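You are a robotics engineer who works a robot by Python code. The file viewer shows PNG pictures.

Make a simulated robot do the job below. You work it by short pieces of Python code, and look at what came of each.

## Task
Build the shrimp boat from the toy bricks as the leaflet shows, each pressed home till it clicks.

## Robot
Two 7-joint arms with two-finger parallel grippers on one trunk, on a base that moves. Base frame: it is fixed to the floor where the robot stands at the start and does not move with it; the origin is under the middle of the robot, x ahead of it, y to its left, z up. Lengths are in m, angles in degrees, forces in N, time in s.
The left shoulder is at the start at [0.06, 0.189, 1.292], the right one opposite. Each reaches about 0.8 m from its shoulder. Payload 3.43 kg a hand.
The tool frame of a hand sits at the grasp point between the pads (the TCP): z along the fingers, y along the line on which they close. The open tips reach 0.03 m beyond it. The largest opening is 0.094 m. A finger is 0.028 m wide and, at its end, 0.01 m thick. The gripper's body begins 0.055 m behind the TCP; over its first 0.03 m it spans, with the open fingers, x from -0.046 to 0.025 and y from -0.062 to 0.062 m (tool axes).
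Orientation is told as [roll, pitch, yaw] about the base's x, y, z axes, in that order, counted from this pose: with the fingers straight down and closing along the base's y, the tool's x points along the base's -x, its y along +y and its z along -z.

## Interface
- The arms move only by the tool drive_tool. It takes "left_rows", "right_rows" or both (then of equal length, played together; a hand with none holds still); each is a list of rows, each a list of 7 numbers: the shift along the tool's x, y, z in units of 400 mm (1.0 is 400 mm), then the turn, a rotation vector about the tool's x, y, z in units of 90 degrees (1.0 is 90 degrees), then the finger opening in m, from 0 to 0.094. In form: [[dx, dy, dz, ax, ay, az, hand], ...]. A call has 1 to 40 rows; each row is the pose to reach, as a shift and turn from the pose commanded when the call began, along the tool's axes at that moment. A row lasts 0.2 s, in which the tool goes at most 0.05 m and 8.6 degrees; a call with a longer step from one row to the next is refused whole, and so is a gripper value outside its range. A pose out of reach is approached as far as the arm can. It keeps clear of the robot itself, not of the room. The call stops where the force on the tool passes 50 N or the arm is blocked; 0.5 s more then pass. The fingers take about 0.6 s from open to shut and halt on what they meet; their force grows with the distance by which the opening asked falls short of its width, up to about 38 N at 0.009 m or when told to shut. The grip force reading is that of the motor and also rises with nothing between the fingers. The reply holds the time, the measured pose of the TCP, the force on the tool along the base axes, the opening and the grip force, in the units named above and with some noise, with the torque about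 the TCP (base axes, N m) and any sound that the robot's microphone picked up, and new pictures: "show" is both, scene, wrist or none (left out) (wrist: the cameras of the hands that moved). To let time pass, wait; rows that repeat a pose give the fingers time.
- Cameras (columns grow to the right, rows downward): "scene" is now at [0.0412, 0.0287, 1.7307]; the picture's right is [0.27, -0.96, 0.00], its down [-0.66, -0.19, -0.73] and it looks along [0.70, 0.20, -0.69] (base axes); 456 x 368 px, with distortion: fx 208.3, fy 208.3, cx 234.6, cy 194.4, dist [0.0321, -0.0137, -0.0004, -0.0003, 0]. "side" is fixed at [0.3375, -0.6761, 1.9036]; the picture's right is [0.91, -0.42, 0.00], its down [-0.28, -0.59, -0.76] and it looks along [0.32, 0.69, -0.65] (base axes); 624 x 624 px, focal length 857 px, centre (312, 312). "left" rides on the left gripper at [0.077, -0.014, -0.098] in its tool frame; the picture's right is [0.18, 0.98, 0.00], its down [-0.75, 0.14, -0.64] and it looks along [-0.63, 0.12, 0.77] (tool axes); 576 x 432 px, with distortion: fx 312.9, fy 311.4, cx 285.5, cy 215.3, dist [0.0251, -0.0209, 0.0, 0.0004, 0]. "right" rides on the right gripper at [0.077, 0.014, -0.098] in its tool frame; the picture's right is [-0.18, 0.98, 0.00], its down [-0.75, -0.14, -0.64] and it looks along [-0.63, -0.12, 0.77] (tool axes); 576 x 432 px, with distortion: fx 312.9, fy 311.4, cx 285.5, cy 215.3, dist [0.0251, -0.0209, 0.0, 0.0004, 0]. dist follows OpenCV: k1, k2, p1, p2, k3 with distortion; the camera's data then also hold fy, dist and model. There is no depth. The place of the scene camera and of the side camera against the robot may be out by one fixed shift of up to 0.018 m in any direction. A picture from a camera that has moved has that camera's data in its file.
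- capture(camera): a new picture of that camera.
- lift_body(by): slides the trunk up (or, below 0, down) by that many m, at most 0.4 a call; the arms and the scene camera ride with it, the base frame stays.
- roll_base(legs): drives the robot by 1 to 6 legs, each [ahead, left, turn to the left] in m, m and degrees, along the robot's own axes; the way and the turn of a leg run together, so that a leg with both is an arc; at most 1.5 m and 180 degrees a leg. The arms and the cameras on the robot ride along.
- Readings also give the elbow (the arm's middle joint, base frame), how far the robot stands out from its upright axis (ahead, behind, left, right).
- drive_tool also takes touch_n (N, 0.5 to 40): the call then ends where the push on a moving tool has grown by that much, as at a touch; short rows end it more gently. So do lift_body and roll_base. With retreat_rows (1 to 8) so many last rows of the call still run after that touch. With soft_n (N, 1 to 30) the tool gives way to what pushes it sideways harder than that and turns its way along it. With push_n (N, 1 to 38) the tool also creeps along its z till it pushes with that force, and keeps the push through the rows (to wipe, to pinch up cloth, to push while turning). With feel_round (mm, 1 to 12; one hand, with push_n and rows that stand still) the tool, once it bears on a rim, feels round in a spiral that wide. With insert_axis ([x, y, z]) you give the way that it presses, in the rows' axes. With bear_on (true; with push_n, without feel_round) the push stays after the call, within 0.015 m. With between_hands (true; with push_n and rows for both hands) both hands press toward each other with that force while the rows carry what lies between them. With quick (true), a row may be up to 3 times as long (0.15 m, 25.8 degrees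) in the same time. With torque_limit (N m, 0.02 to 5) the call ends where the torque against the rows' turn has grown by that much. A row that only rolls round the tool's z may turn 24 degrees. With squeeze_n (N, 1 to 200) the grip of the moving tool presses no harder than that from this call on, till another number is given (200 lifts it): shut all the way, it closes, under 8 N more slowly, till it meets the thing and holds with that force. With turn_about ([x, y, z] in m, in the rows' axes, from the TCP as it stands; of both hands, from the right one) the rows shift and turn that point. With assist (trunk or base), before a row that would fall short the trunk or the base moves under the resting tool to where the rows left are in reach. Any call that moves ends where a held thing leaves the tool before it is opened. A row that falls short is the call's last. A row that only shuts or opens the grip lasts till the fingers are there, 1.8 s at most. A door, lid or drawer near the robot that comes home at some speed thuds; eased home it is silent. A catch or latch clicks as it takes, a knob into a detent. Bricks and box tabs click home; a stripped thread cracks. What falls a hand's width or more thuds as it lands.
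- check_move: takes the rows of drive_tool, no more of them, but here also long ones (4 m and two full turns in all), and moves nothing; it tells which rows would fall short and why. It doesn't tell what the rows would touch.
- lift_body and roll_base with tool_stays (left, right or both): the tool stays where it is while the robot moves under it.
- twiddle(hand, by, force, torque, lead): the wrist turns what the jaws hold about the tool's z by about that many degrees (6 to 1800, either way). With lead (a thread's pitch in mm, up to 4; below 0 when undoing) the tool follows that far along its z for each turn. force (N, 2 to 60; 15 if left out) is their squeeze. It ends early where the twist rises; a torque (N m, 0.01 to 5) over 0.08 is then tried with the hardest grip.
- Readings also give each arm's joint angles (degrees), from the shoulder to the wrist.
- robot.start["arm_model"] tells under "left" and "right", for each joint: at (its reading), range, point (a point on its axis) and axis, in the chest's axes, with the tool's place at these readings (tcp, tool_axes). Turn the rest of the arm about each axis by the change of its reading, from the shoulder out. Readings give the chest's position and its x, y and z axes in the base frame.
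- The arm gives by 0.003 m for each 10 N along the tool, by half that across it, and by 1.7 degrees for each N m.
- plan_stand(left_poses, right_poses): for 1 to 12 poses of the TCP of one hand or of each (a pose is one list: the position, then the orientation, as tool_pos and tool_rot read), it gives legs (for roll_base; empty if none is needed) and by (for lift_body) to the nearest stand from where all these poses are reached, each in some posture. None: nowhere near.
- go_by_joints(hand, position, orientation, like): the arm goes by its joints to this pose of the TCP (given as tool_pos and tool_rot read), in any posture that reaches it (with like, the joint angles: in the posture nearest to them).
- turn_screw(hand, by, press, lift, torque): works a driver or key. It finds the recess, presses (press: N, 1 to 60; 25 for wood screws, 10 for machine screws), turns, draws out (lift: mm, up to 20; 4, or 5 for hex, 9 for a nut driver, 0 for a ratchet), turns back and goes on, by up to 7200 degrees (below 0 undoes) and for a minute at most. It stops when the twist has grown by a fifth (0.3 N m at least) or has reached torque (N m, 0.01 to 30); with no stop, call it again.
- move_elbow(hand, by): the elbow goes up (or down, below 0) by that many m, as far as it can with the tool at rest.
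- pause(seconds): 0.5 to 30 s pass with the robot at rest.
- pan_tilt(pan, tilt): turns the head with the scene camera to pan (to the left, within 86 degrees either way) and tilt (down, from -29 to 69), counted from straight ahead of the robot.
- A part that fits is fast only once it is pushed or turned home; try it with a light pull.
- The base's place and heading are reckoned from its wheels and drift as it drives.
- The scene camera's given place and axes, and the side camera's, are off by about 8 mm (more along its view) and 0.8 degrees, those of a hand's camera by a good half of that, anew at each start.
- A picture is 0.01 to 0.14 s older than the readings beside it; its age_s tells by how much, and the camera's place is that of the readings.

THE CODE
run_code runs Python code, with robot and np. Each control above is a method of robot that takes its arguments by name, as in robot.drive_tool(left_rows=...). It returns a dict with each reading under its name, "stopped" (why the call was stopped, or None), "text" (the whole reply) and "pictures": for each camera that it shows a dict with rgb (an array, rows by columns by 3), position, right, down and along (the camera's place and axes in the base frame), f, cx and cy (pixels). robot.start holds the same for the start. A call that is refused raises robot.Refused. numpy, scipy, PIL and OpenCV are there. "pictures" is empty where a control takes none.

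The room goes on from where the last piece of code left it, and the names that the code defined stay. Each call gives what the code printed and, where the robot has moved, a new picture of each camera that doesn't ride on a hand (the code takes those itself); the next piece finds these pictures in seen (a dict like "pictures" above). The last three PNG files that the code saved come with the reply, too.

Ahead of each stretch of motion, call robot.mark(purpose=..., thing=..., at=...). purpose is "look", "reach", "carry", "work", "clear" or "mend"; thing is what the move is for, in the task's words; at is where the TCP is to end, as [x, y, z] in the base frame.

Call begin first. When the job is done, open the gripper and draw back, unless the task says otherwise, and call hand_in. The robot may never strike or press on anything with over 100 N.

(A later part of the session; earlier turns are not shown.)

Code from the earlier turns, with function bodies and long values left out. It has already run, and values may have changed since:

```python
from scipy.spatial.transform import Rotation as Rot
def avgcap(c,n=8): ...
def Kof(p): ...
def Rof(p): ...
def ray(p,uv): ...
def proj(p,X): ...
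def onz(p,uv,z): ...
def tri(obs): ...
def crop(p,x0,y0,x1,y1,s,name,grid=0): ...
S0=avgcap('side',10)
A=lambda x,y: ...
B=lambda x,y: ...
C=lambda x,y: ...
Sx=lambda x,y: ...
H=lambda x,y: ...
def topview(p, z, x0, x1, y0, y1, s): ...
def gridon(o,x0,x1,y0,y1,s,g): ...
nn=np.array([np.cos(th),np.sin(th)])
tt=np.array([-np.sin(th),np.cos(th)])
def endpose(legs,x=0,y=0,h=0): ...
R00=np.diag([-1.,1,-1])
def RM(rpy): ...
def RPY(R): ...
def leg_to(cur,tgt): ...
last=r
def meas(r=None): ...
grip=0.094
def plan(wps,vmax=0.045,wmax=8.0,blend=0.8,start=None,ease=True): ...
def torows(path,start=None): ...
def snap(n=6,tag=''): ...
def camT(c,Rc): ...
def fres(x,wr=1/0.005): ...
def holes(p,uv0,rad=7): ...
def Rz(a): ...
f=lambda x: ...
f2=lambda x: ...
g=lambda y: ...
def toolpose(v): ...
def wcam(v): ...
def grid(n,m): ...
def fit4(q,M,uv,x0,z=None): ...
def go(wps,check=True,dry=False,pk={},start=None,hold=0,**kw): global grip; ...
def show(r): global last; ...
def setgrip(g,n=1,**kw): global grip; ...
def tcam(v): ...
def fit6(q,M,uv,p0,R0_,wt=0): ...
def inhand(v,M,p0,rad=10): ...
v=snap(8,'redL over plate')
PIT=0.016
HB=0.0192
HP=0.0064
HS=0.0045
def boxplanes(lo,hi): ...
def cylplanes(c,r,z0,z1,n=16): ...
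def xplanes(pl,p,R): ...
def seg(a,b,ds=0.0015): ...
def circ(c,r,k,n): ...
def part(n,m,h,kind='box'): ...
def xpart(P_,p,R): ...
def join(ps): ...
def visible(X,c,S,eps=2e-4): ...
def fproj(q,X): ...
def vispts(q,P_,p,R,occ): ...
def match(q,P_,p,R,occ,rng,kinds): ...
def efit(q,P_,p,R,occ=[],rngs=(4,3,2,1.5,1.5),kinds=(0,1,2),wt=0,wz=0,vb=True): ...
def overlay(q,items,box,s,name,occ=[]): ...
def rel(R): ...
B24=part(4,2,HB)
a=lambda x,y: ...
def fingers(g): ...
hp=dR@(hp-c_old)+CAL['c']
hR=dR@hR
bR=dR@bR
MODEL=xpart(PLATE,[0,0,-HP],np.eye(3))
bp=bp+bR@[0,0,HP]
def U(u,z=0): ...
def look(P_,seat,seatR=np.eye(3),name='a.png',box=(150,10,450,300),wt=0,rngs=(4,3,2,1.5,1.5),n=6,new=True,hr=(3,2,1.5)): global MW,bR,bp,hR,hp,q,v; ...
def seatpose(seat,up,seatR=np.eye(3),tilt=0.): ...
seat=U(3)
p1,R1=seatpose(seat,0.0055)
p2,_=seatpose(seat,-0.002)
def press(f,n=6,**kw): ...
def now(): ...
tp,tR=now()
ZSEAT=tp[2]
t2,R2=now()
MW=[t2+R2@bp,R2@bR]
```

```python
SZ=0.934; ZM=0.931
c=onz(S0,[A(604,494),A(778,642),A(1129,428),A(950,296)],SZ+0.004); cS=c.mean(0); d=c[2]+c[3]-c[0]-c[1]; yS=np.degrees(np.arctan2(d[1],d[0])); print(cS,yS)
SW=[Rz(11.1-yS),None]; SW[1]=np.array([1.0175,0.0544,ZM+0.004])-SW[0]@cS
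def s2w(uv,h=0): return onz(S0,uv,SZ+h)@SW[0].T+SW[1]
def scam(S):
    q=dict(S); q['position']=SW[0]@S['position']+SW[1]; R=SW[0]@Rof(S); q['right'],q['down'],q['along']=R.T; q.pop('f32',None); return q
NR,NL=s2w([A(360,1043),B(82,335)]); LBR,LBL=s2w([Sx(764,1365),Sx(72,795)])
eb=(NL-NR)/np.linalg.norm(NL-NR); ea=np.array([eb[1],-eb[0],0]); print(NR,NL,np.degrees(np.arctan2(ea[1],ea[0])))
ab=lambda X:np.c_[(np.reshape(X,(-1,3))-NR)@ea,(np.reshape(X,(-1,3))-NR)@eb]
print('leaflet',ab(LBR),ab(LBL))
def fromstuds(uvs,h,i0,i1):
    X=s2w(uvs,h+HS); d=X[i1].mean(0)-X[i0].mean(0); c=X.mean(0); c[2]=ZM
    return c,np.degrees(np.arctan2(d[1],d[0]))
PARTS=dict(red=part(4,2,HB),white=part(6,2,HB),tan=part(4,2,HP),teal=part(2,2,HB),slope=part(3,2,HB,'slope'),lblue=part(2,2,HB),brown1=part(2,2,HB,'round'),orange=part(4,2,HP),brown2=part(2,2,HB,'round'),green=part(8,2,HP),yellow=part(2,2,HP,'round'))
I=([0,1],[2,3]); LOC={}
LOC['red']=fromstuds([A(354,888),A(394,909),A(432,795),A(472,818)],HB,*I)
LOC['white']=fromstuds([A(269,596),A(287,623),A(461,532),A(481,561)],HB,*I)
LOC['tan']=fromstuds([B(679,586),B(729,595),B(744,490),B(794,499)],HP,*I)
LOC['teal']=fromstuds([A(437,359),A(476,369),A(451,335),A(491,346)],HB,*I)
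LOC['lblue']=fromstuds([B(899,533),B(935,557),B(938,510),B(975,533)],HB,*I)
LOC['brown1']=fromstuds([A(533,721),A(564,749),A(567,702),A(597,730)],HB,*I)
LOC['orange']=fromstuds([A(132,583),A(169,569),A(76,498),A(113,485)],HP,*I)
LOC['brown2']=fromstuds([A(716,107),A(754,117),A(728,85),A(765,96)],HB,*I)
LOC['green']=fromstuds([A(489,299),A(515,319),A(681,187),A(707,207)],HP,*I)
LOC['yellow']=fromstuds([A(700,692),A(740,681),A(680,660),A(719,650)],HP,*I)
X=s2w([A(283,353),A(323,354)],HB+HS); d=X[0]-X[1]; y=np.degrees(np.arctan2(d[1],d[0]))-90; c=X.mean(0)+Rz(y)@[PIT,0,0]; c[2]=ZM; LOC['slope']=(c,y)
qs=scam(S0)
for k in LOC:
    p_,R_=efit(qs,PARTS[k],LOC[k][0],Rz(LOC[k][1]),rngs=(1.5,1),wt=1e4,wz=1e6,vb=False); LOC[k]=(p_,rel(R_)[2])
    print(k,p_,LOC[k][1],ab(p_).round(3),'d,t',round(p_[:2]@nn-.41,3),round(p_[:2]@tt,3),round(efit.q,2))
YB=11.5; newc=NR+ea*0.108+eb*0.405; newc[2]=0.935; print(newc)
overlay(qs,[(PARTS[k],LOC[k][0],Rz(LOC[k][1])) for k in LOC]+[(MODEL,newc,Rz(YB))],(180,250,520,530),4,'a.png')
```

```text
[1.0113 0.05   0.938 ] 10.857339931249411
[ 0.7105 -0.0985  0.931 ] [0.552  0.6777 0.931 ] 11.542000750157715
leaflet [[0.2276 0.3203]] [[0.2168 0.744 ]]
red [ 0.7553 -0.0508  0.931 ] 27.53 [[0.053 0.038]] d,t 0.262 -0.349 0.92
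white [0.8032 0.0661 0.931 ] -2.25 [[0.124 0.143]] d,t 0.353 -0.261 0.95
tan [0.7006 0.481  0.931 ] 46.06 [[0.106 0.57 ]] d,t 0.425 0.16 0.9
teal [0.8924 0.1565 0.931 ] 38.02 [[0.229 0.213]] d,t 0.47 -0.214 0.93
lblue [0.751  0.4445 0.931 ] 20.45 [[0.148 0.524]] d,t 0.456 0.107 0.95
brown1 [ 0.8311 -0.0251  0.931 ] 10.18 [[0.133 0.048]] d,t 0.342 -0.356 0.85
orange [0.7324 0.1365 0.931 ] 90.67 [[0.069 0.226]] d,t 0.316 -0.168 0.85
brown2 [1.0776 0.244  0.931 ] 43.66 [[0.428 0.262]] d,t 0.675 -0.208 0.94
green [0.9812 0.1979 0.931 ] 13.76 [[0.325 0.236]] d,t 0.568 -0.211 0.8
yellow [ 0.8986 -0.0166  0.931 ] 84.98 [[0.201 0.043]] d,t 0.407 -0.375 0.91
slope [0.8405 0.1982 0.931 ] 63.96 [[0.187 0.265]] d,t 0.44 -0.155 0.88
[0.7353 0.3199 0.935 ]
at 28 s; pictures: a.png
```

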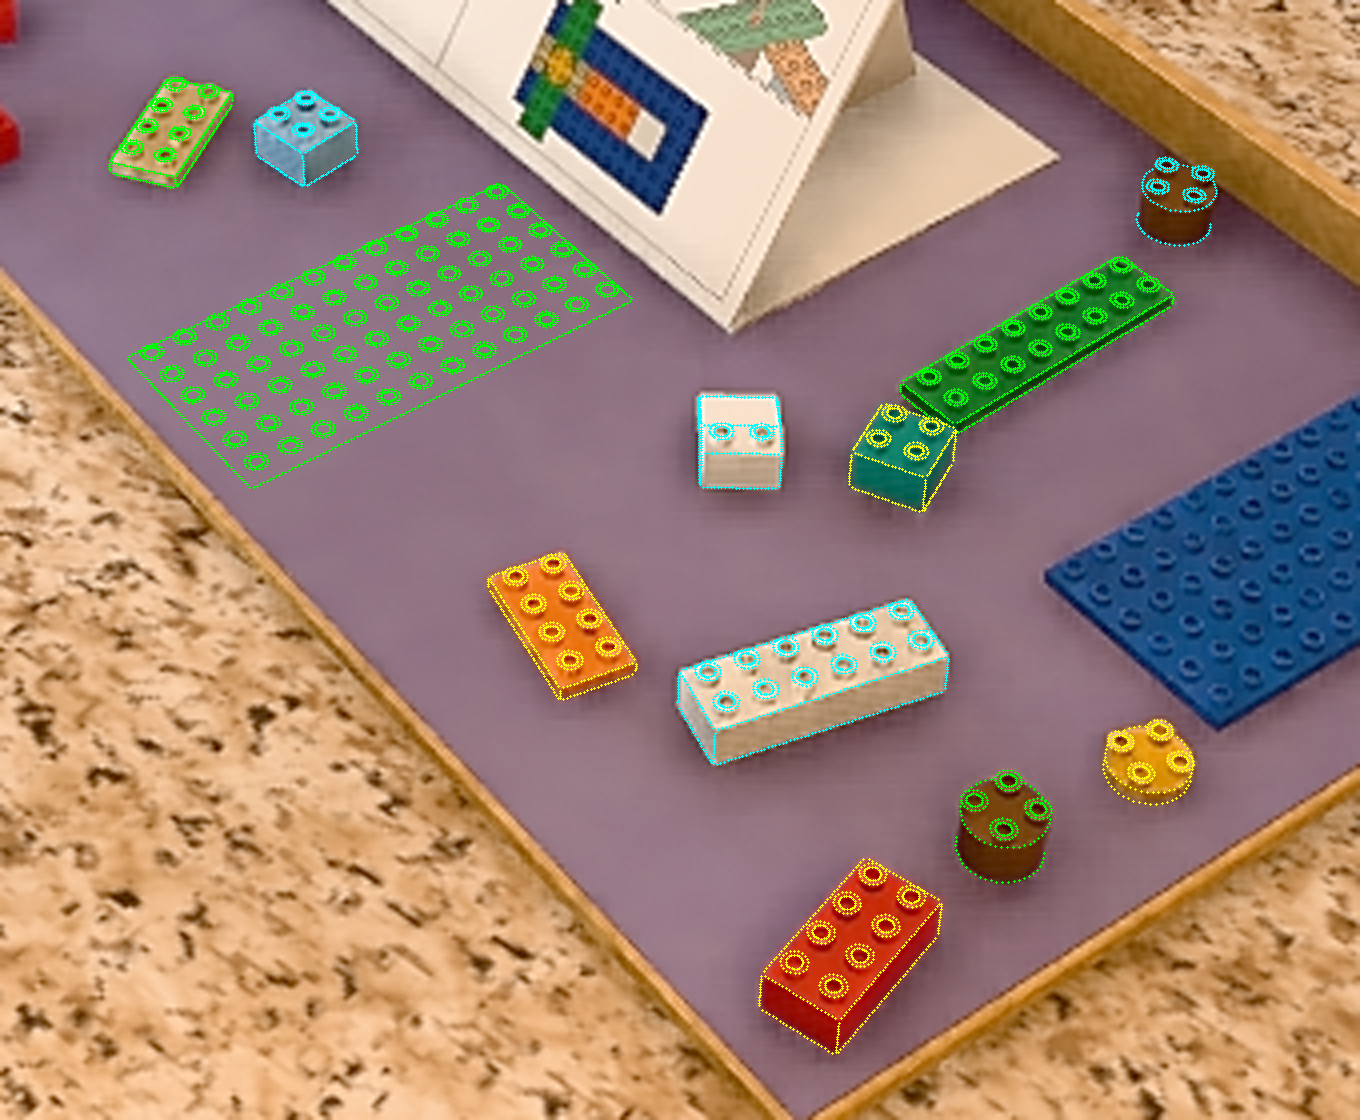

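```python
def T(a,b,z): X=NR+ea*a+eb*b; X[2]=z; return X
tp,tR=now(); Rb=RM([0,-0.15,11.6])
robot.mark(purpose='carry',thing='blue plate with the first red brick',at=T(0.06,0.385,ZSEAT).tolist())
r=go([(tp+[0,0,0.047],Rb,0,0.02),(T(0.06,0.21,ZSEAT+0.055),Rb,0,0.035),(T(0.06,0.385,ZSEAT+0.048),Rb,0,0.035),(T(0.06,0.385,ZSEAT+0.008),Rb,0,0.018)])
t2,R2=now(); MW=[t2+R2@bp,R2@bR]
look(B24,seat,box=(100,0,500,320))
print(ab(MW[0]))
```

```text
check 18 every row is in reach
time: 32.4 | left_tool_pos: [0.6925, 0.2912, 0.9818] | left_tool_rot: [-0.1, -0.2, 11.6] | left_contact_force: [0.7, 0.4, -0.5] | left_torque: [0.01, 0.04, 0.03] | left_finger_gap: 0.0304 | left_finger_force: 37.8 | left_joint angles: [119.0, 50.3, 24.4, 74.3, 0.3, 30.8, -45.3] | robot x, y, heading: [0.2487, -0.1196, -62.3] | chest position: [0.2477, -0.1215, 1.2923]
  fit: 383/417 inl, med 0.18 px, bias -0.27 -0.03
  fit: 830/976 inl, med 0.17 px, bias -0.31 -0.05
  in hand [-1.54  0.11 39.24] [ 0.13 -0.46  0.07]  model [0.7394 0.3026 0.9432] [ 0.03 -0.11 11.61] moved [-0.1  0.1 -0.1]
  OFFSET from seat mm [ 0.32 -0.13 -0.04] deg [-0.15 -0.64 -0.03]
[[0.1086 0.3871]]
at 32 s; pictures: scene, side, a.png
```

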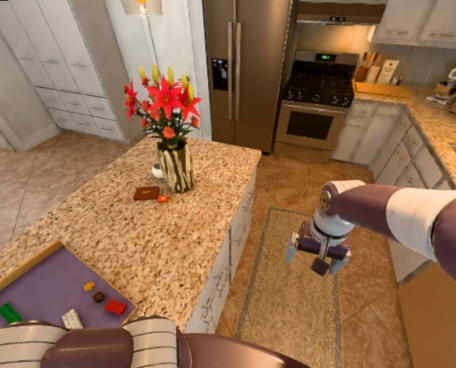

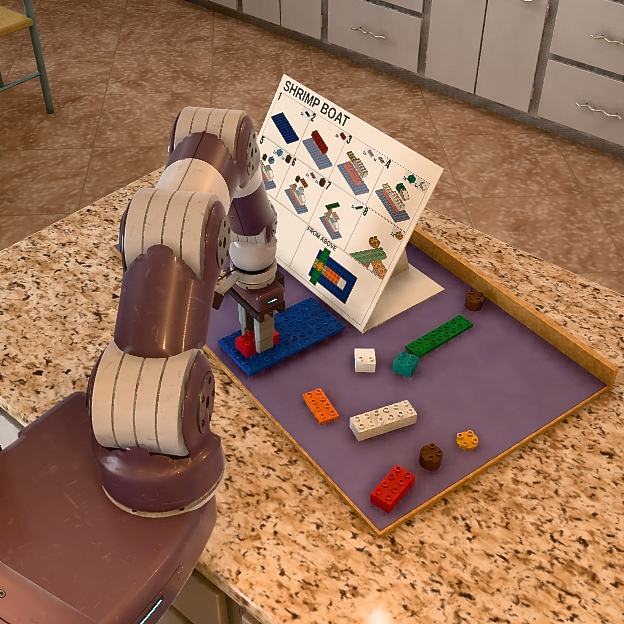

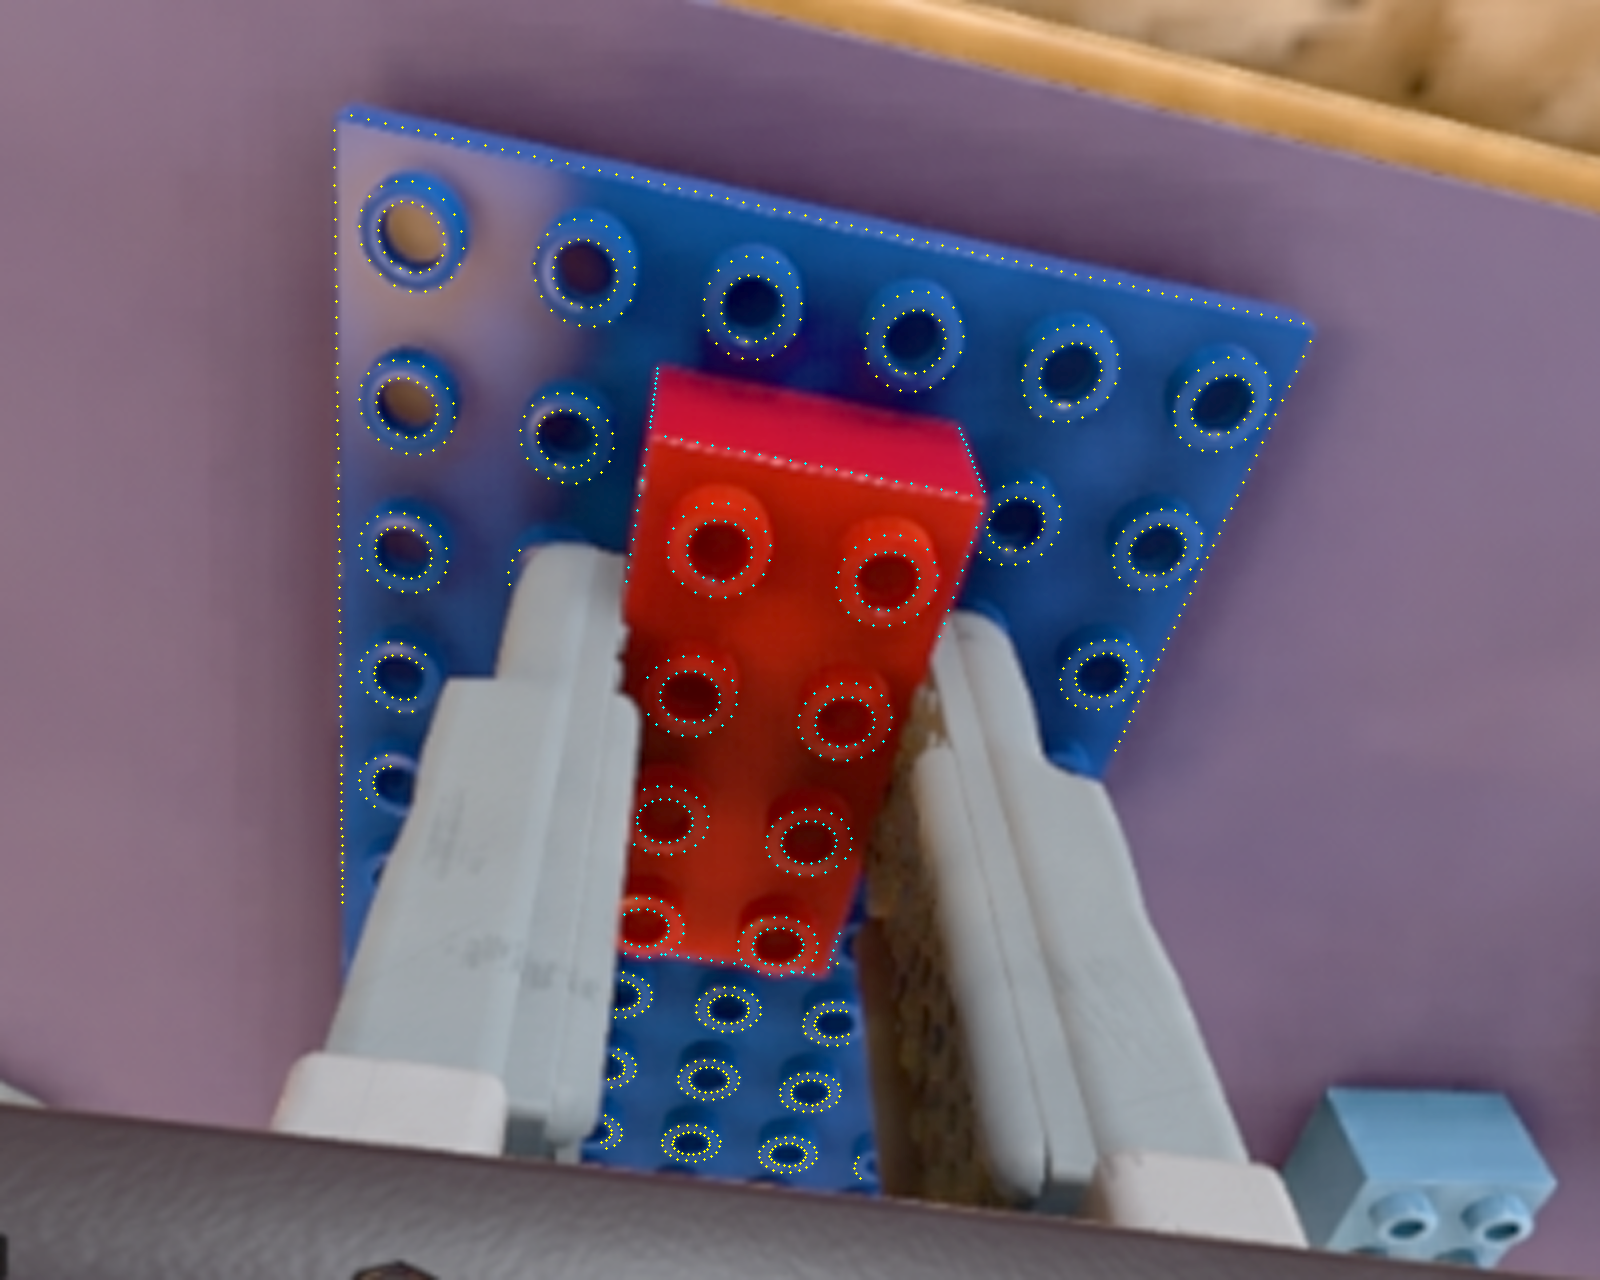

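```python
tp,tR=now()
r=go([(tp-[0,0,0.014],tR,0,0.0035)],touch_n=2.5,pk=dict(ease=False))
assert r['stopped']
t2,R2=now(); MW=[t2+R2@bp,R2@bR]; print(MW[0],rel(MW[1]))
MODEL=join([MODEL,xpart(B24,U(3),np.eye(3))])
TIP=dict(red=0.008,white=0.005,tan=0.0012,teal=0.005,slope=0.003,lblue=0.005,brown1=0.005,brown2=0.005,orange=0.0012,green=0.0012,yellow=0.0012)
NAME=dict(red='red 2x4 brick',white='white 2x6 brick',tan='tan 2x4 plate',teal='teal 2x2 brick',slope='white slope brick',lblue='light blue 2x2 brick',brown1='brown round brick',brown2='second brown round brick',orange='orange 2x4 plate',green='green 2x8 plate',yellow='yellow round plate')
def grasppose(k,dx=0,dyaw=0):
    p,y=LOC[k]; return p+Rz(y)@[dx,0,0]+[0,0,TIP[k]+0.03],RM([0,0,y+dyaw])
def find(k,rngs=(6,4,3,2,1.5,1.5),box=(150,10,450,300),new=True,search=0.006):
    """fits a loose part lying flat on the mat in a new hand picture"""
    global v
    if new: v=snap(6,k)
    qw=wcam(v); tp,tR=toolpose(v); fo=[xplanes(s,tp,tR) for s in fingers(v['gap'])]; p0,y0=LOC[k]; best=None
    for dx,dy in [(0,0),(search,0),(-search,0),(0,search),(0,-search)]:
        p_,R_=efit(qw,PARTS[k],p0+[dx,dy,0],Rz(y0),fo,rngs=rngs[:3],wt=1e4,wz=1e4,vb=False)
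        p_,R_=efit(qw,PARTS[k],p_,R_,fo,rngs=rngs[3:],wt=1e4,vb=False)
        if best is None or efit.q>best[0]: best=(efit.q,p_,R_)
        if efit.q>0.78: break
    qq,p_,R_=best; y=Rot.from_matrix(R_).as_euler('xyz',degrees=True)[2]
    print('  found',k,'q %.2f'%qq,p_,round(y,2),'shift',((p_-p0)*1e3).round(1),round(y-y0,2),'in tool',(tR.T@(p_-tp)*1e3).round(2),rel(tR.T@R_@R00))
    if qq>0.6: LOC[k]=(p_,y)
    overlay(qw,[(PARTS[k],p_,R_)],box,4,'a.png',fo); return qq
k='red'
robot.mark(purpose='clear',thing='blue plate with the first red brick',at=(t2+[0,0,0.04]).tolist())
setgrip(0.05)
g,Rg=grasppose(k)
robot.mark(purpose='reach',thing=NAME[k],at=g.tolist())
go([(t2+[0,0,0.045],R2,0.05,0.025),(g+[0,0,0.05],Rg,0.05)])
find(k)
```

```text
check 5 every row is in reach
time: 33.8 | left_tool_pos: [0.6916, 0.2924, 0.9746] | left_tool_rot: [-0.2, -0.1, 11.6] | left_contact_force: [0.9, 0.5, 1.1] | left_torque: [-0.08, 0.09, 0.02] | left_finger_gap: 0.0304 | left_finger_force: 37.7 | left_joint angles: [119.1, 51.2, 24.6, 73.8, 0.3, 30.4, -45.4] | robot x, y, heading: [0.2487, -0.1196, -62.3] | chest position: [0.2477, -0.1217, 1.2923] | stopped in row 4 (left hand): the force on the tool changed by as much as was asked; the commanded pose now lies on the row's line, as far along as the tool got
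[0.7401 0.302  0.9355] [-0.08  0.1  11.61]
time: 34.4 | left_tool_pos: [0.692, 0.2915, 0.9749] | left_tool_rot: [-0.2, -0.1, 11.6] | left_contact_force: [0.2, 0.2, -1.1] | left_mean force: [0.23, 0.24, -0.03] | left_torque: [-0.02, -0.01, 0.02] | left_finger_gap: 0.0503 | left_finger_force: 0.0 | left_joint angles: [119.0, 51.3, 24.5, 73.7, 0.3, 30.4, -45.3] | robot x, y, heading: [0.2487, -0.1196, -62.3] | chest position: [0.2477, -0.1216, 1.2923]
check 11 every row is in reach
time: 37.5 | left_tool_pos: [0.756, -0.0546, 1.0197] | left_tool_rot: [0.4, -0.2, 27.5] | left_contact_force: [-1.2, 0.0, -0.1] | left_torque: [-0.01, 0.02, 0.01] | left_finger_gap: 0.0503 | left_finger_force: 0.0 | left_joint angles: [68.6, 23.9, 38.2, 105.5, -1.4, 12.3, 22.8] | robot x, y, heading: [0.2487, -0.1196, -62.3] | chest position: [0.2487, -0.1232, 1.2913]
  found red q 0.86 [ 0.7564 -0.0511  0.9288] 27.65 shift [ 1.  -0.3 -2.2] 0.12 in tool [-1.    1.41 89.6 ] [ 0.29  0.21 -0.14]
at 38 s; pictures: scene, side, a.png
```

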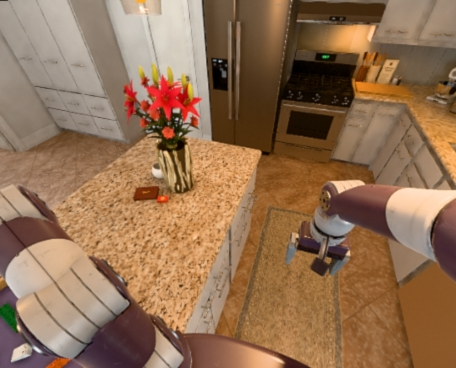

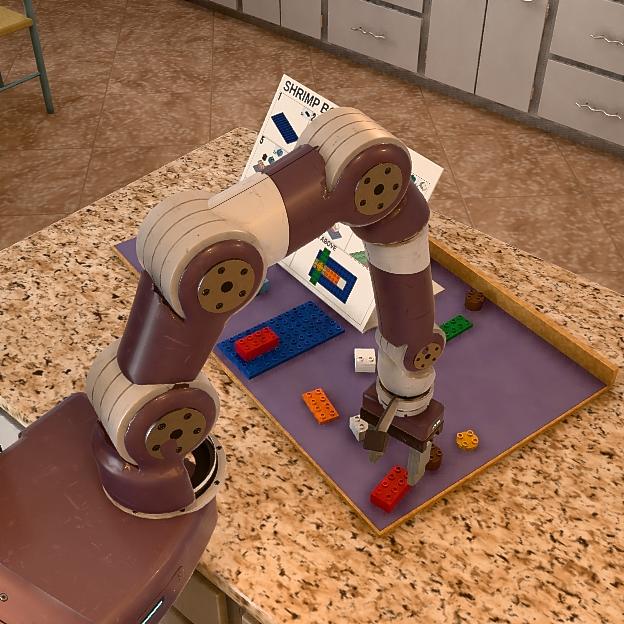

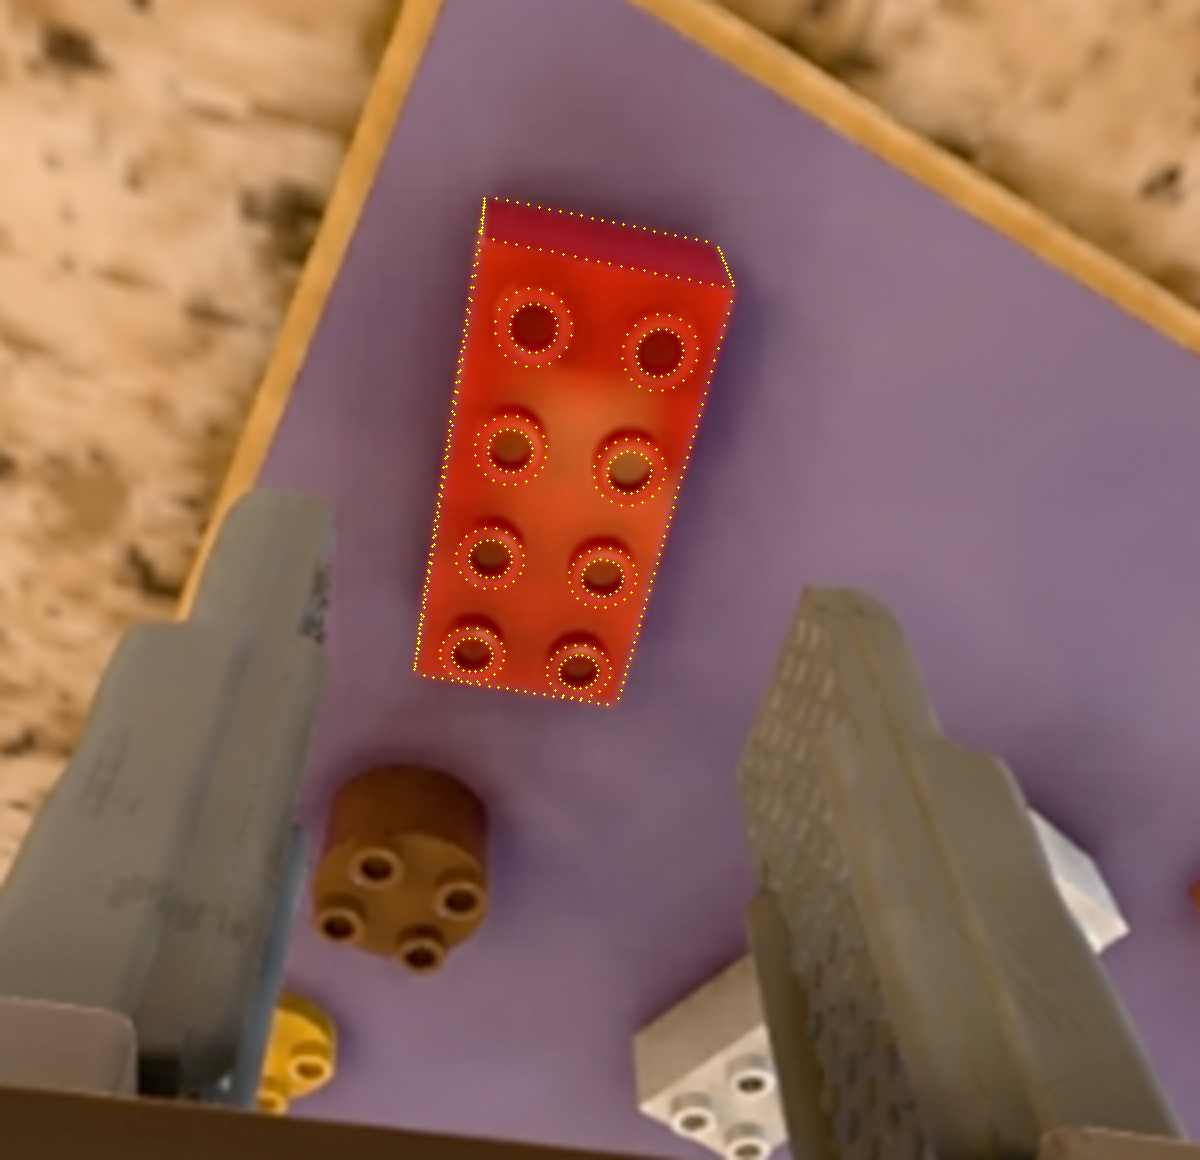

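```python
def descend(k,dx=0,g0=None):
    g,Rg=grasppose(k,dx)
    robot.mark(purpose='reach',thing=NAME[k],at=g.tolist())
    go([(g,Rg,g0 or grip,0.018)])
    qq=find(k,rngs=(4,3,2,2,1.5,1.5))
    g,Rg=grasppose(k,dx); tp,tR=toolpose(v); e=tR.T@(g-tp)
    return qq>0.6 and abs(e[0])<0.003 and abs(e[1])<0.003 and abs(e[2])<0.002
def close(k,**kw):
    global hp,hR,v
    tp,tR=toolpose(v); hp=tR.T@(LOC[k][0]-tp); hp[1]=0
    hR=tR.T@Rz(LOC[k][1]) if k.startswith(('brown','yellow')) else R00.copy()
    r=setgrip(0.0,**kw); v=snap(6,k+' grip'); q=tcam(v); fo=fingers(v['gap'])
    hp,hR=efit(q,PARTS[k],hp,hR,fo,rngs=(5,3,2,1.5,1.5),wt=100); print('  in hand',(hp*1e3).round(2),rel(hR@R00))
    overlay(q,[(PARTS[k],hp,hR)],(150,10,450,300),4,'a.png',fo)
    return 0.026<r['left_finger_gap']<0.034 and efit.q>0.55
def worldseat(seat,up,seatR=np.eye(3)):
    yaw=rel(MW[1]@seatR)[2]; Rt=RM([0,0,yaw]); Rt=Rz(yaw-rel(Rt@hR)[2])@Rt
    return MW[0]+MW[1]@seat+[0,0,up]-Rt@hp,Rt
def carry(k,seat,up,clear,seatR=np.eye(3),off=(0,0,0),via=[]):
    """clear: height of the part's underside over the blue plate on the way"""
    tp,tR=now(); p1,R1=worldseat(seat+off,up,seatR); zc=MW[0][2]+clear+hp[2]
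    robot.mark(purpose='carry',thing=NAME[k],at=worldseat(seat,0,seatR)[0].tolist())
    w=[(np.r_[tp[:2],min(zc,tp[2]+0.045)],tR,0,0.025)]+via
    if zc>p1[2]+0.004: w+=[(np.r_[p1[:2],zc],R1,0),(p1,R1,0,0.014)]
    else: w+=[(p1,R1,0)]
    return go(w)
if descend(k) and close(k):
    seat=U(7)
    carry(k,seat,0.027,0.045,off=(0.002,0,0))
    look(PARTS[k],seat,rngs=(6,4,3,2,1.5,1.5))
```

```text
check 4 every row is in reach
time: 38.7 | left_tool_pos: [0.7541, -0.0483, 0.9667] | left_tool_rot: [-0.1, 0.0, 27.6] | left_contact_force: [0.0, 0.2, -0.1] | left_torque: [0.01, -0.01, 0.0] | left_finger_gap: 0.0503 | left_finger_force: 0.1 | left_joint angles: [69.7, 32.6, 41.0, 99.8, 1.2, 6.4, 19.1] | robot x, y, heading: [0.2487, -0.1196, -62.3] | chest position: [0.2489, -0.1229, 1.2913]
  found red q 0.91 [ 0.7557 -0.0511  0.9295] 27.68 shift [-0.7 -0.1  0.8] 0.04 in tool [ 0.93 -2.18 37.64] [-0.18  0.24 -0.11]
time: 39.7 | left_tool_pos: [0.7546, -0.0484, 0.9669] | left_tool_rot: [0.0, 0.1, 27.6] | left_contact_force: [-0.5, 0.3, 0.7] | left_mean force: [0.04, -0.04, -0.2] | left_torque: [-0.02, -0.01, 0.02] | left_finger_gap: 0.0311 | left_finger_force: 38.1 | left_joint angles: [69.6, 32.7, 40.8, 99.7, 0.8, 6.7, 19.5] | robot x, y, heading: [0.2487, -0.1196, -62.3] | chest position: [0.2488, -0.1229, 1.2913]
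  fit: 397/432 inl, med 0.19 px, bias -0.01 -0.08
  in hand [ 1.07  0.07 36.73] [ 0.19 -0.22 -0.04]
check 12 every row is in reach
time: 43.1 | left_tool_pos: [0.7583, 0.307, 0.9979] | left_tool_rot: [-0.2, 0.1, 11.4] | left_contact_force: [-0.2, 0.0, 0.4] | left_torque: [-0.02, -0.02, 0.01] | left_finger_gap: 0.0311 | left_finger_force: 37.8 | left_joint angles: [113.8, 58.0, 18.2, 61.6, 0.1, 42.3, -40.1] | robot x, y, heading: [0.2487, -0.1196, -62.3] | chest position: [0.2488, -0.1207, 1.2914]
  fit: 389/431 inl, med 0.15 px, bias -0.11 -0.03
  fit: 896/1044 inl, med 0.19 px, bias -0.31 -0.11
  in hand [ 1.29  0.05 36.44] [ 0.17 -0.16 -0.1 ]  model [0.7404 0.3023 0.9367] [-0.01  0.13 11.57] moved [0.3 0.2 1.2]
  OFFSET from seat mm [ 1.17  1.91 24.92] deg [-0.25 -0.24 -0.11]
at 43 s; pictures: scene, side, a.png
```

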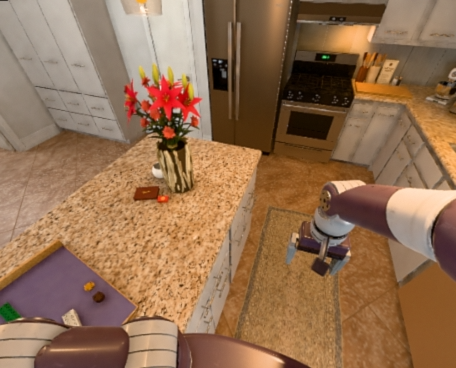

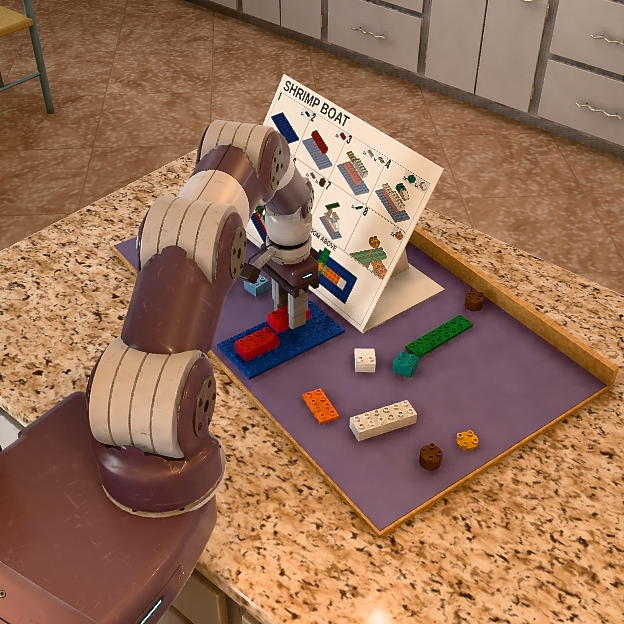

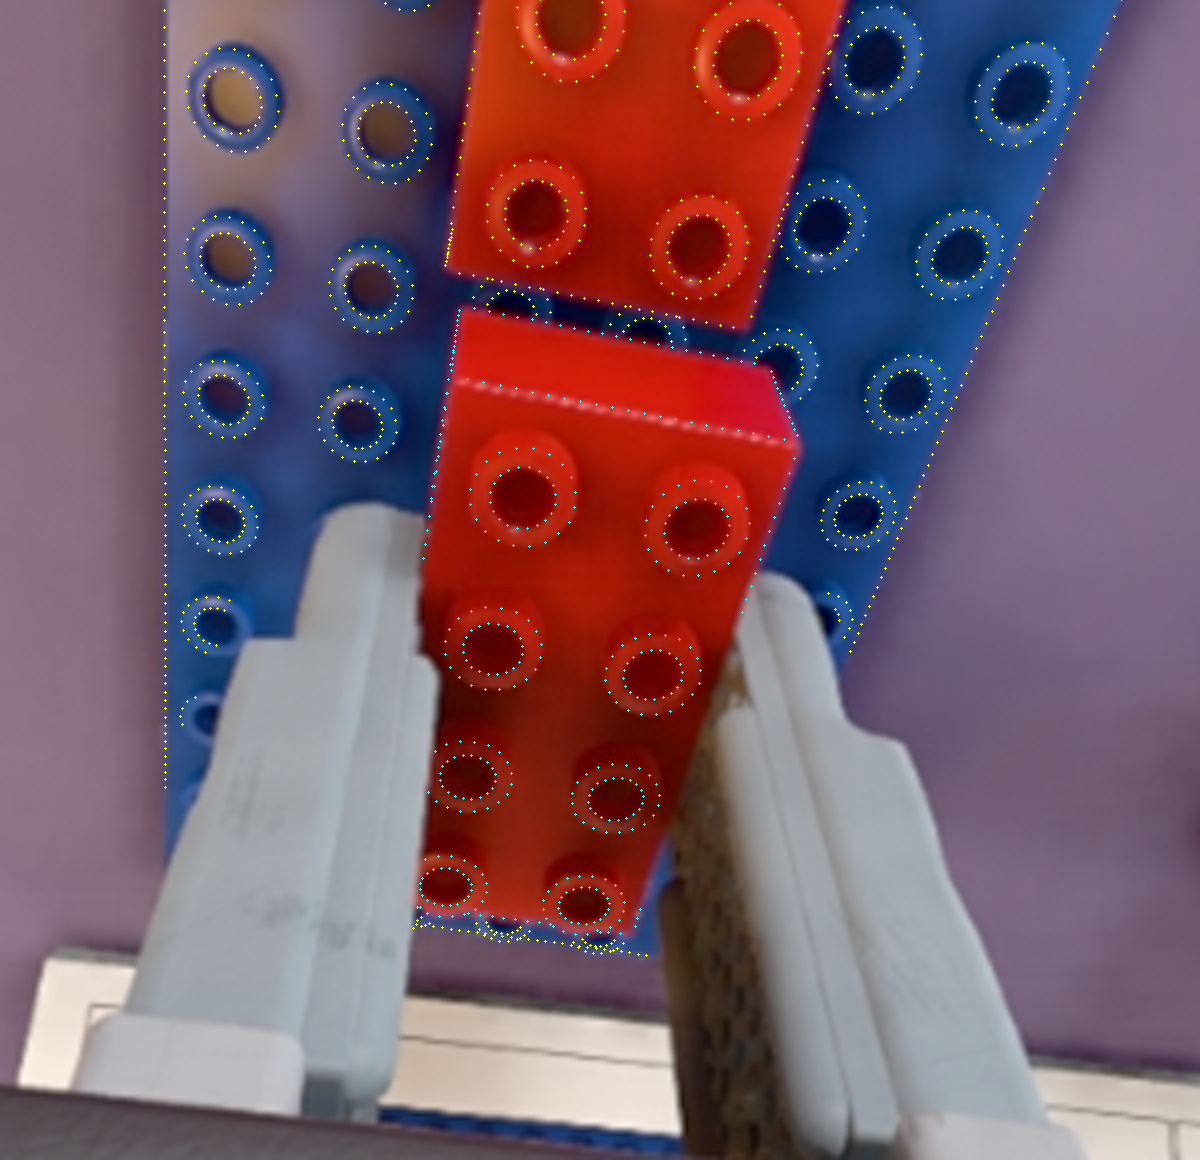

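```python
def offs(seat): return (bR.T@(hp-bp)-seat)*1e3
p1,R1=seatpose(seat+[0.0013,0.0006,0],0.0075)
r=go([(p1,R1,0,0.007)],touch_n=4)
look(PARTS[k],seat)
```

```text
check 4 every row is in reach
time: 44.3 | left_tool_pos: [0.7582, 0.3056, 0.9796] | left_tool_rot: [-0.2, 0.1, 11.4] | left_contact_force: [0.3, -0.2, -0.3] | left_torque: [0.01, 0.01, 0.02] | left_finger_gap: 0.0311 | left_finger_force: 37.8 | left_joint angles: [113.6, 60.2, 18.5, 60.4, 0.1, 41.0, -39.8] | robot x, y, heading: [0.2487, -0.1196, -62.3] | chest position: [0.249, -0.1206, 1.2914]
  fit: 370/431 inl, med 0.16 px, bias -0.10 -0.04
  fit: 1012/1148 inl, med 0.18 px, bias -0.27 -0.12
  in hand [ 1.52  0.04 36.23] [ 0.13  0.09 -0.14]  model [0.7404 0.3015 0.9359] [-0.06  0.05 11.68] moved [ 0.  -0.8 -0.8]
  OFFSET from seat mm [ 1.59 -0.3   7.74] deg [-0.17  0.01 -0.08]
at 44 s; pictures: scene, side, a.png
```

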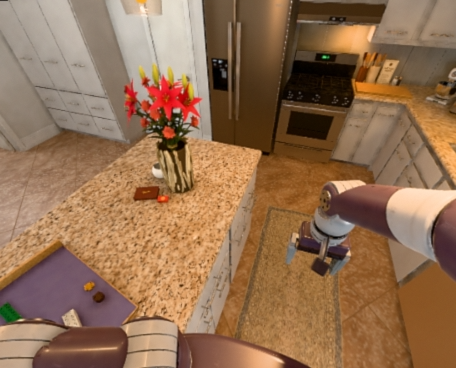

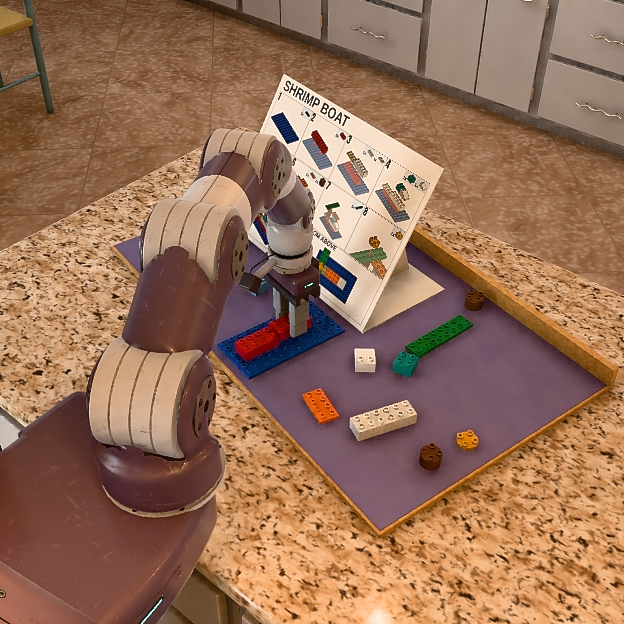

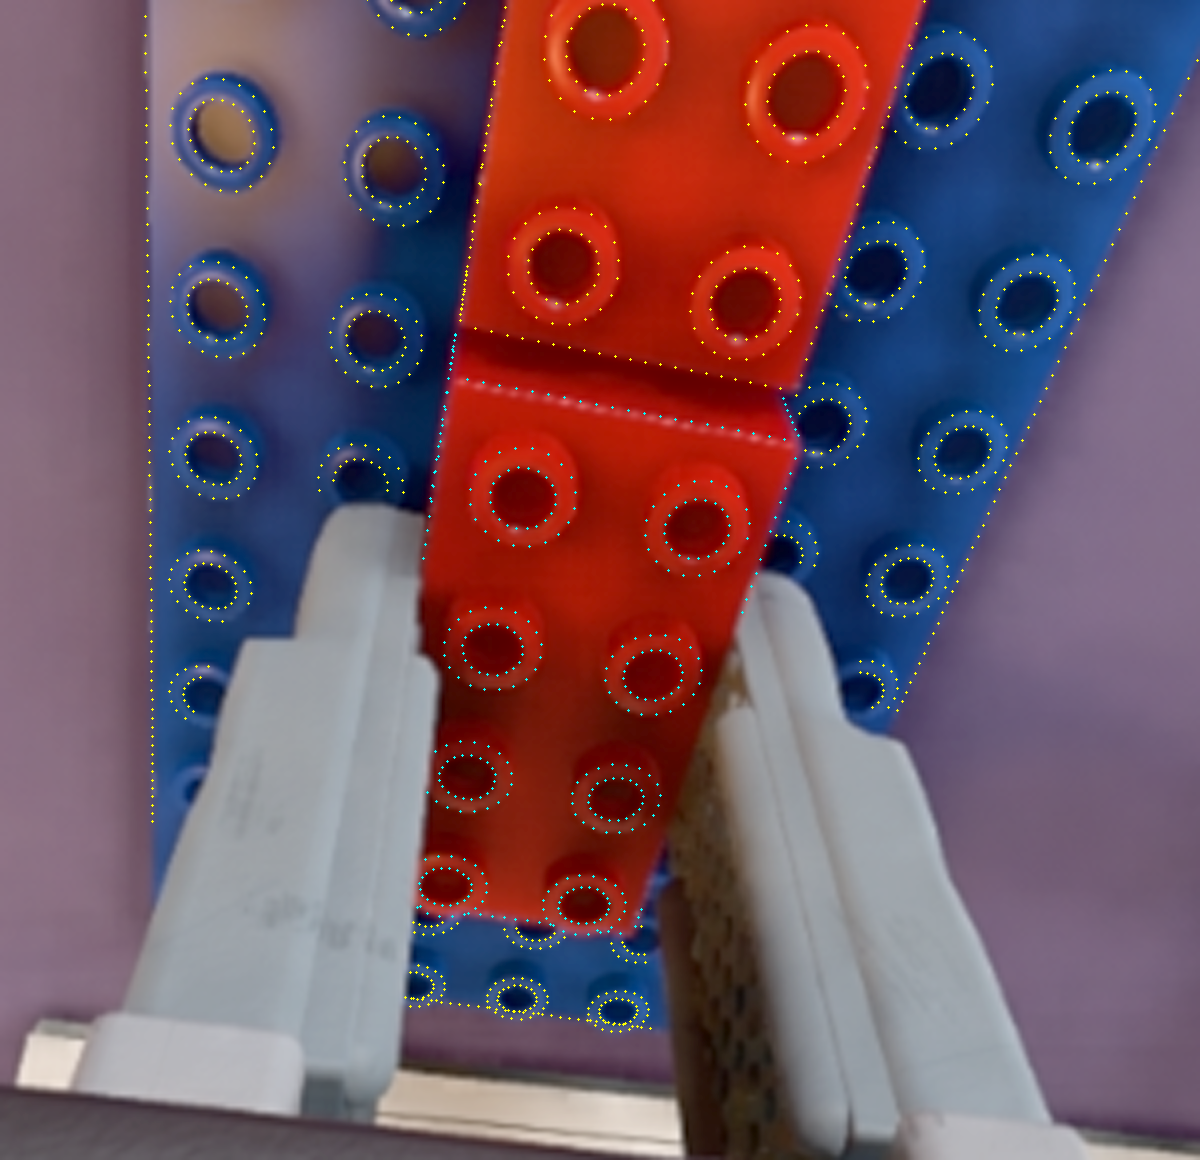

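```python
def seton(k,seat,seatR=np.eye(3),bias=(0.0002,-0.0001,0),**kw):
    s=seat+bias; p1,R1=seatpose(s,0.0058,seatR); p2,_=seatpose(s,-0.002,seatR)
    robot.mark(purpose='work',thing=NAME[k]+' (press home)',at=seatpose(seat,0,seatR)[0].tolist())
    r=go([(p1,R1,0,0.002),(p2,R1,0,0.002)],touch_n=4,pk=dict(blend=0.2,ease=False))
    look(PARTS[k],seat,seatR,**kw); o=offs(seat)
    return abs(o[0])<0.7 and abs(o[1])<0.7 and o[2]<4.1
if seton(k,seat):
    r=press(28,6); look(PARTS[k],seat)
```

```text
check 6 every row is in reach
time: 45.8 | left_tool_pos: [0.7576, 0.3059, 0.9761] | left_tool_rot: [-0.2, 0.1, 11.9] | left_contact_force: [0.7, 0.3, -0.4] | left_torque: [0.02, 0.0, 0.0] | left_finger_gap: 0.0311 | left_finger_force: 37.9 | left_joint angles: [113.7, 60.5, 18.7, 60.4, 0.1, 40.6, -39.5] | robot x, y, heading: [0.2487, -0.1196, -62.3] | chest position: [0.2489, -0.1206, 1.2914] | stopped in row 5 (left hand): the force on the tool changed by as much as was asked; the commanded pose now lies on the row's line, as far along as the tool got
  fit: 368/431 inl, med 0.19 px, bias -0.09 -0.04
  fit: 1054/1187 inl, med 0.20 px, bias -0.28 -0.10
  in hand [ 1.25  0.1  36.5 ] [ 0.09 -0.13 -0.1 ]  model [0.7403 0.3018 0.9352] [-0.02  0.09 11.69] moved [-0.1  0.3 -0.7]
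  OFFSET from seat mm [ 0.31 -0.16  3.61] deg [-0.2  -0.15  0.32]
time: 47.1 | left_tool_pos: [0.7571, 0.3042, 0.9725] | left_tool_rot: [0.1, -0.1, 11.8] | left_contact_force: [0.8, -2.2, 26.6] | left_mean force: [-0.18, -1.2, 17.64] | left_torque: [-0.23, 0.22, -0.1] | left_finger_gap: 0.0311 | left_finger_force: 38.0 | left_joint angles: [113.7, 62.1, 18.2, 58.9, 0.1, 40.7, -39.7] | robot x, y, heading: [0.2487, -0.1196, -62.3] | chest position: [0.2451, -0.1241, 1.2927] | heard: click
  fit: 341/431 inl, med 0.18 px, bias -0.10 -0.05
  fit: 1030/1162 inl, med 0.18 px, bias -0.27 -0.08
  in hand [ 1.3   0.01 36.44] [ 0.28 -0.09 -0.11]  model [0.7396 0.3029 0.936 ] [-0.02  0.15 11.72] moved [-0.7  1.1  0.8]
  OFFSET from seat mm [ 0.28 -0.1   0.05] deg [-0.2  -0.33  0.09]
at 47 s; pictures: scene, side, a.png
```

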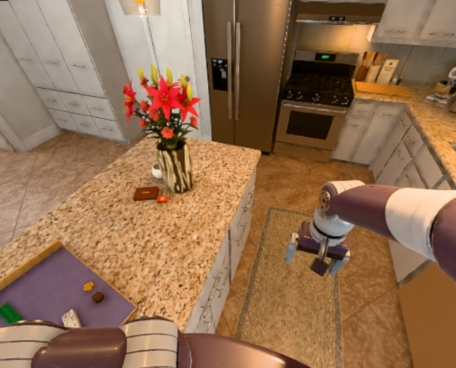

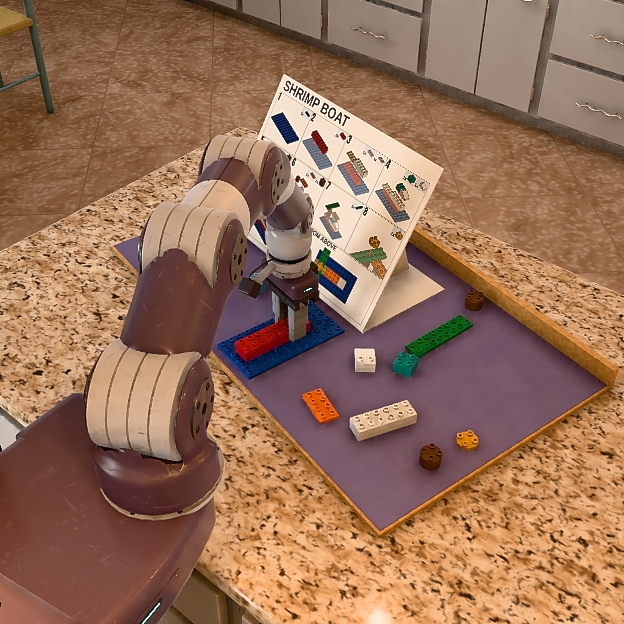

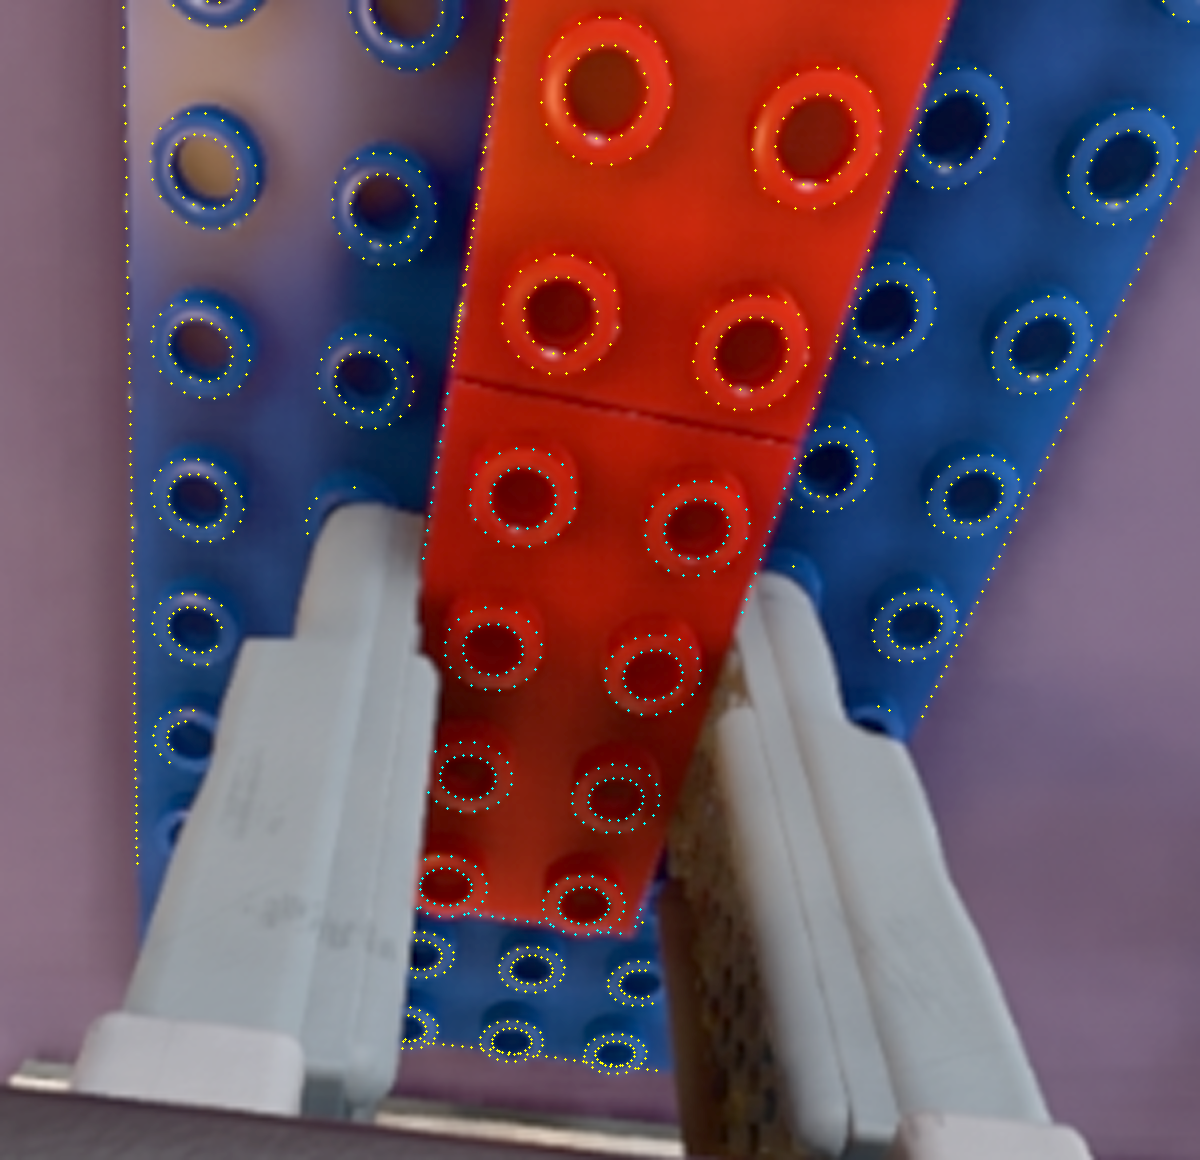

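```python
def pull(k,seat,seatR=np.eye(3),up=0.003,comp=0.00046,**kw):
    """takes the push off and lifts the model a little by the part; True if the model came along"""
    global MW,ZREST
    ZREST=MW[0][2]; F=max(last['left_contact_force'][2],0); tp,tR=now()
    robot.mark(purpose='work',thing=NAME[k]+' (light pull)',at=(tp+[0,0,up]).tolist())
    go([(tp+[0,0,F*comp+up],tR,0,0.007)],check=False)
    t2,R2=now(); MW=[t2+R2@bp,R2@bR]; look(PARTS[k],seat,seatR,**kw)
    print('  lifted',round((MW[0][2]-ZREST)*1e3,1),'mm; gap',offs(seat)[2].round(2))
    return MW[0][2]-ZREST>0.001 and offs(seat)[2]<0.8
def letgo(k,seat,seatR=np.eye(3),g=0.05,down=True):
    global MODEL,MW,grip
    tp,tR=now(); dz=(MW[0][2]-ZREST+0.0007) if down else 0
    robot.mark(purpose='clear',thing=NAME[k],at=(tp+[0,0,0.04]).tolist())
    rows=([[0,0,dz*.6/.4,0,0,0,0],[0,0,dz/.4,0,0,0,0]] if down else [])+[[0,0,dz/.4,0,0,0,g]]
    r=robot.drive_tool(left_rows=rows); grip=g; show(r)
    if down: MW[0][2]=ZREST
    MW[1]=Rz(rel(MW[1])[2])
    MODEL=join([MODEL,xpart(PARTS[k],seat,seatR)])
def reach(k,clear,g=0.05,up=0.045,dx=0):
    """clear: height of the fingertips over the blue plate on the way"""
    tp,tR=now(); p1,Rg=grasppose(k,dx); zc=MW[0][2]+clear+0.03
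    robot.mark(purpose='reach',thing=NAME[k],at=p1.tolist())
    go([(np.r_[tp[:2],zc],tR,grip,0.025),(p1+[0,0,up],Rg,g)])
    return find(k)
if pull(k,seat):
    letgo(k,seat); k='white'; reach(k,0.05)
```

```text
time: 48.4 | left_tool_pos: [0.7555, 0.3046, 0.9729] | left_tool_rot: [-0.3, 0.2, 12.0] | left_contact_force: [-0.9, -0.6, -1.2] | left_torque: [0.03, -0.05, 0.01] | left_finger_gap: 0.0311 | left_finger_force: 37.7 | left_joint angles: [113.7, 60.7, 18.9, 60.3, 0.1, 40.2, -39.5] | robot x, y, heading: [0.2487, -0.1196, -62.3] | chest position: [0.2475, -0.1211, 1.2916]
  fit: 341/431 inl, med 0.19 px, bias -0.10 -0.05
  fit: 1060/1183 inl, med 0.17 px, bias -0.27 -0.10
  in hand [ 1.17  0.04 36.56] [ 0.28 -0.19 -0.11]  model [0.7392 0.3017 0.9369] [-0.26  0.32 12.03] moved [ 0.  0. -0.]
  OFFSET from seat mm [ 0.4  -0.08 -0.04] deg [-0.21 -0.39  0.08]
  lifted 0.9 mm; gap -0.04
at 48 s; pictures: scene, side, a.png
```

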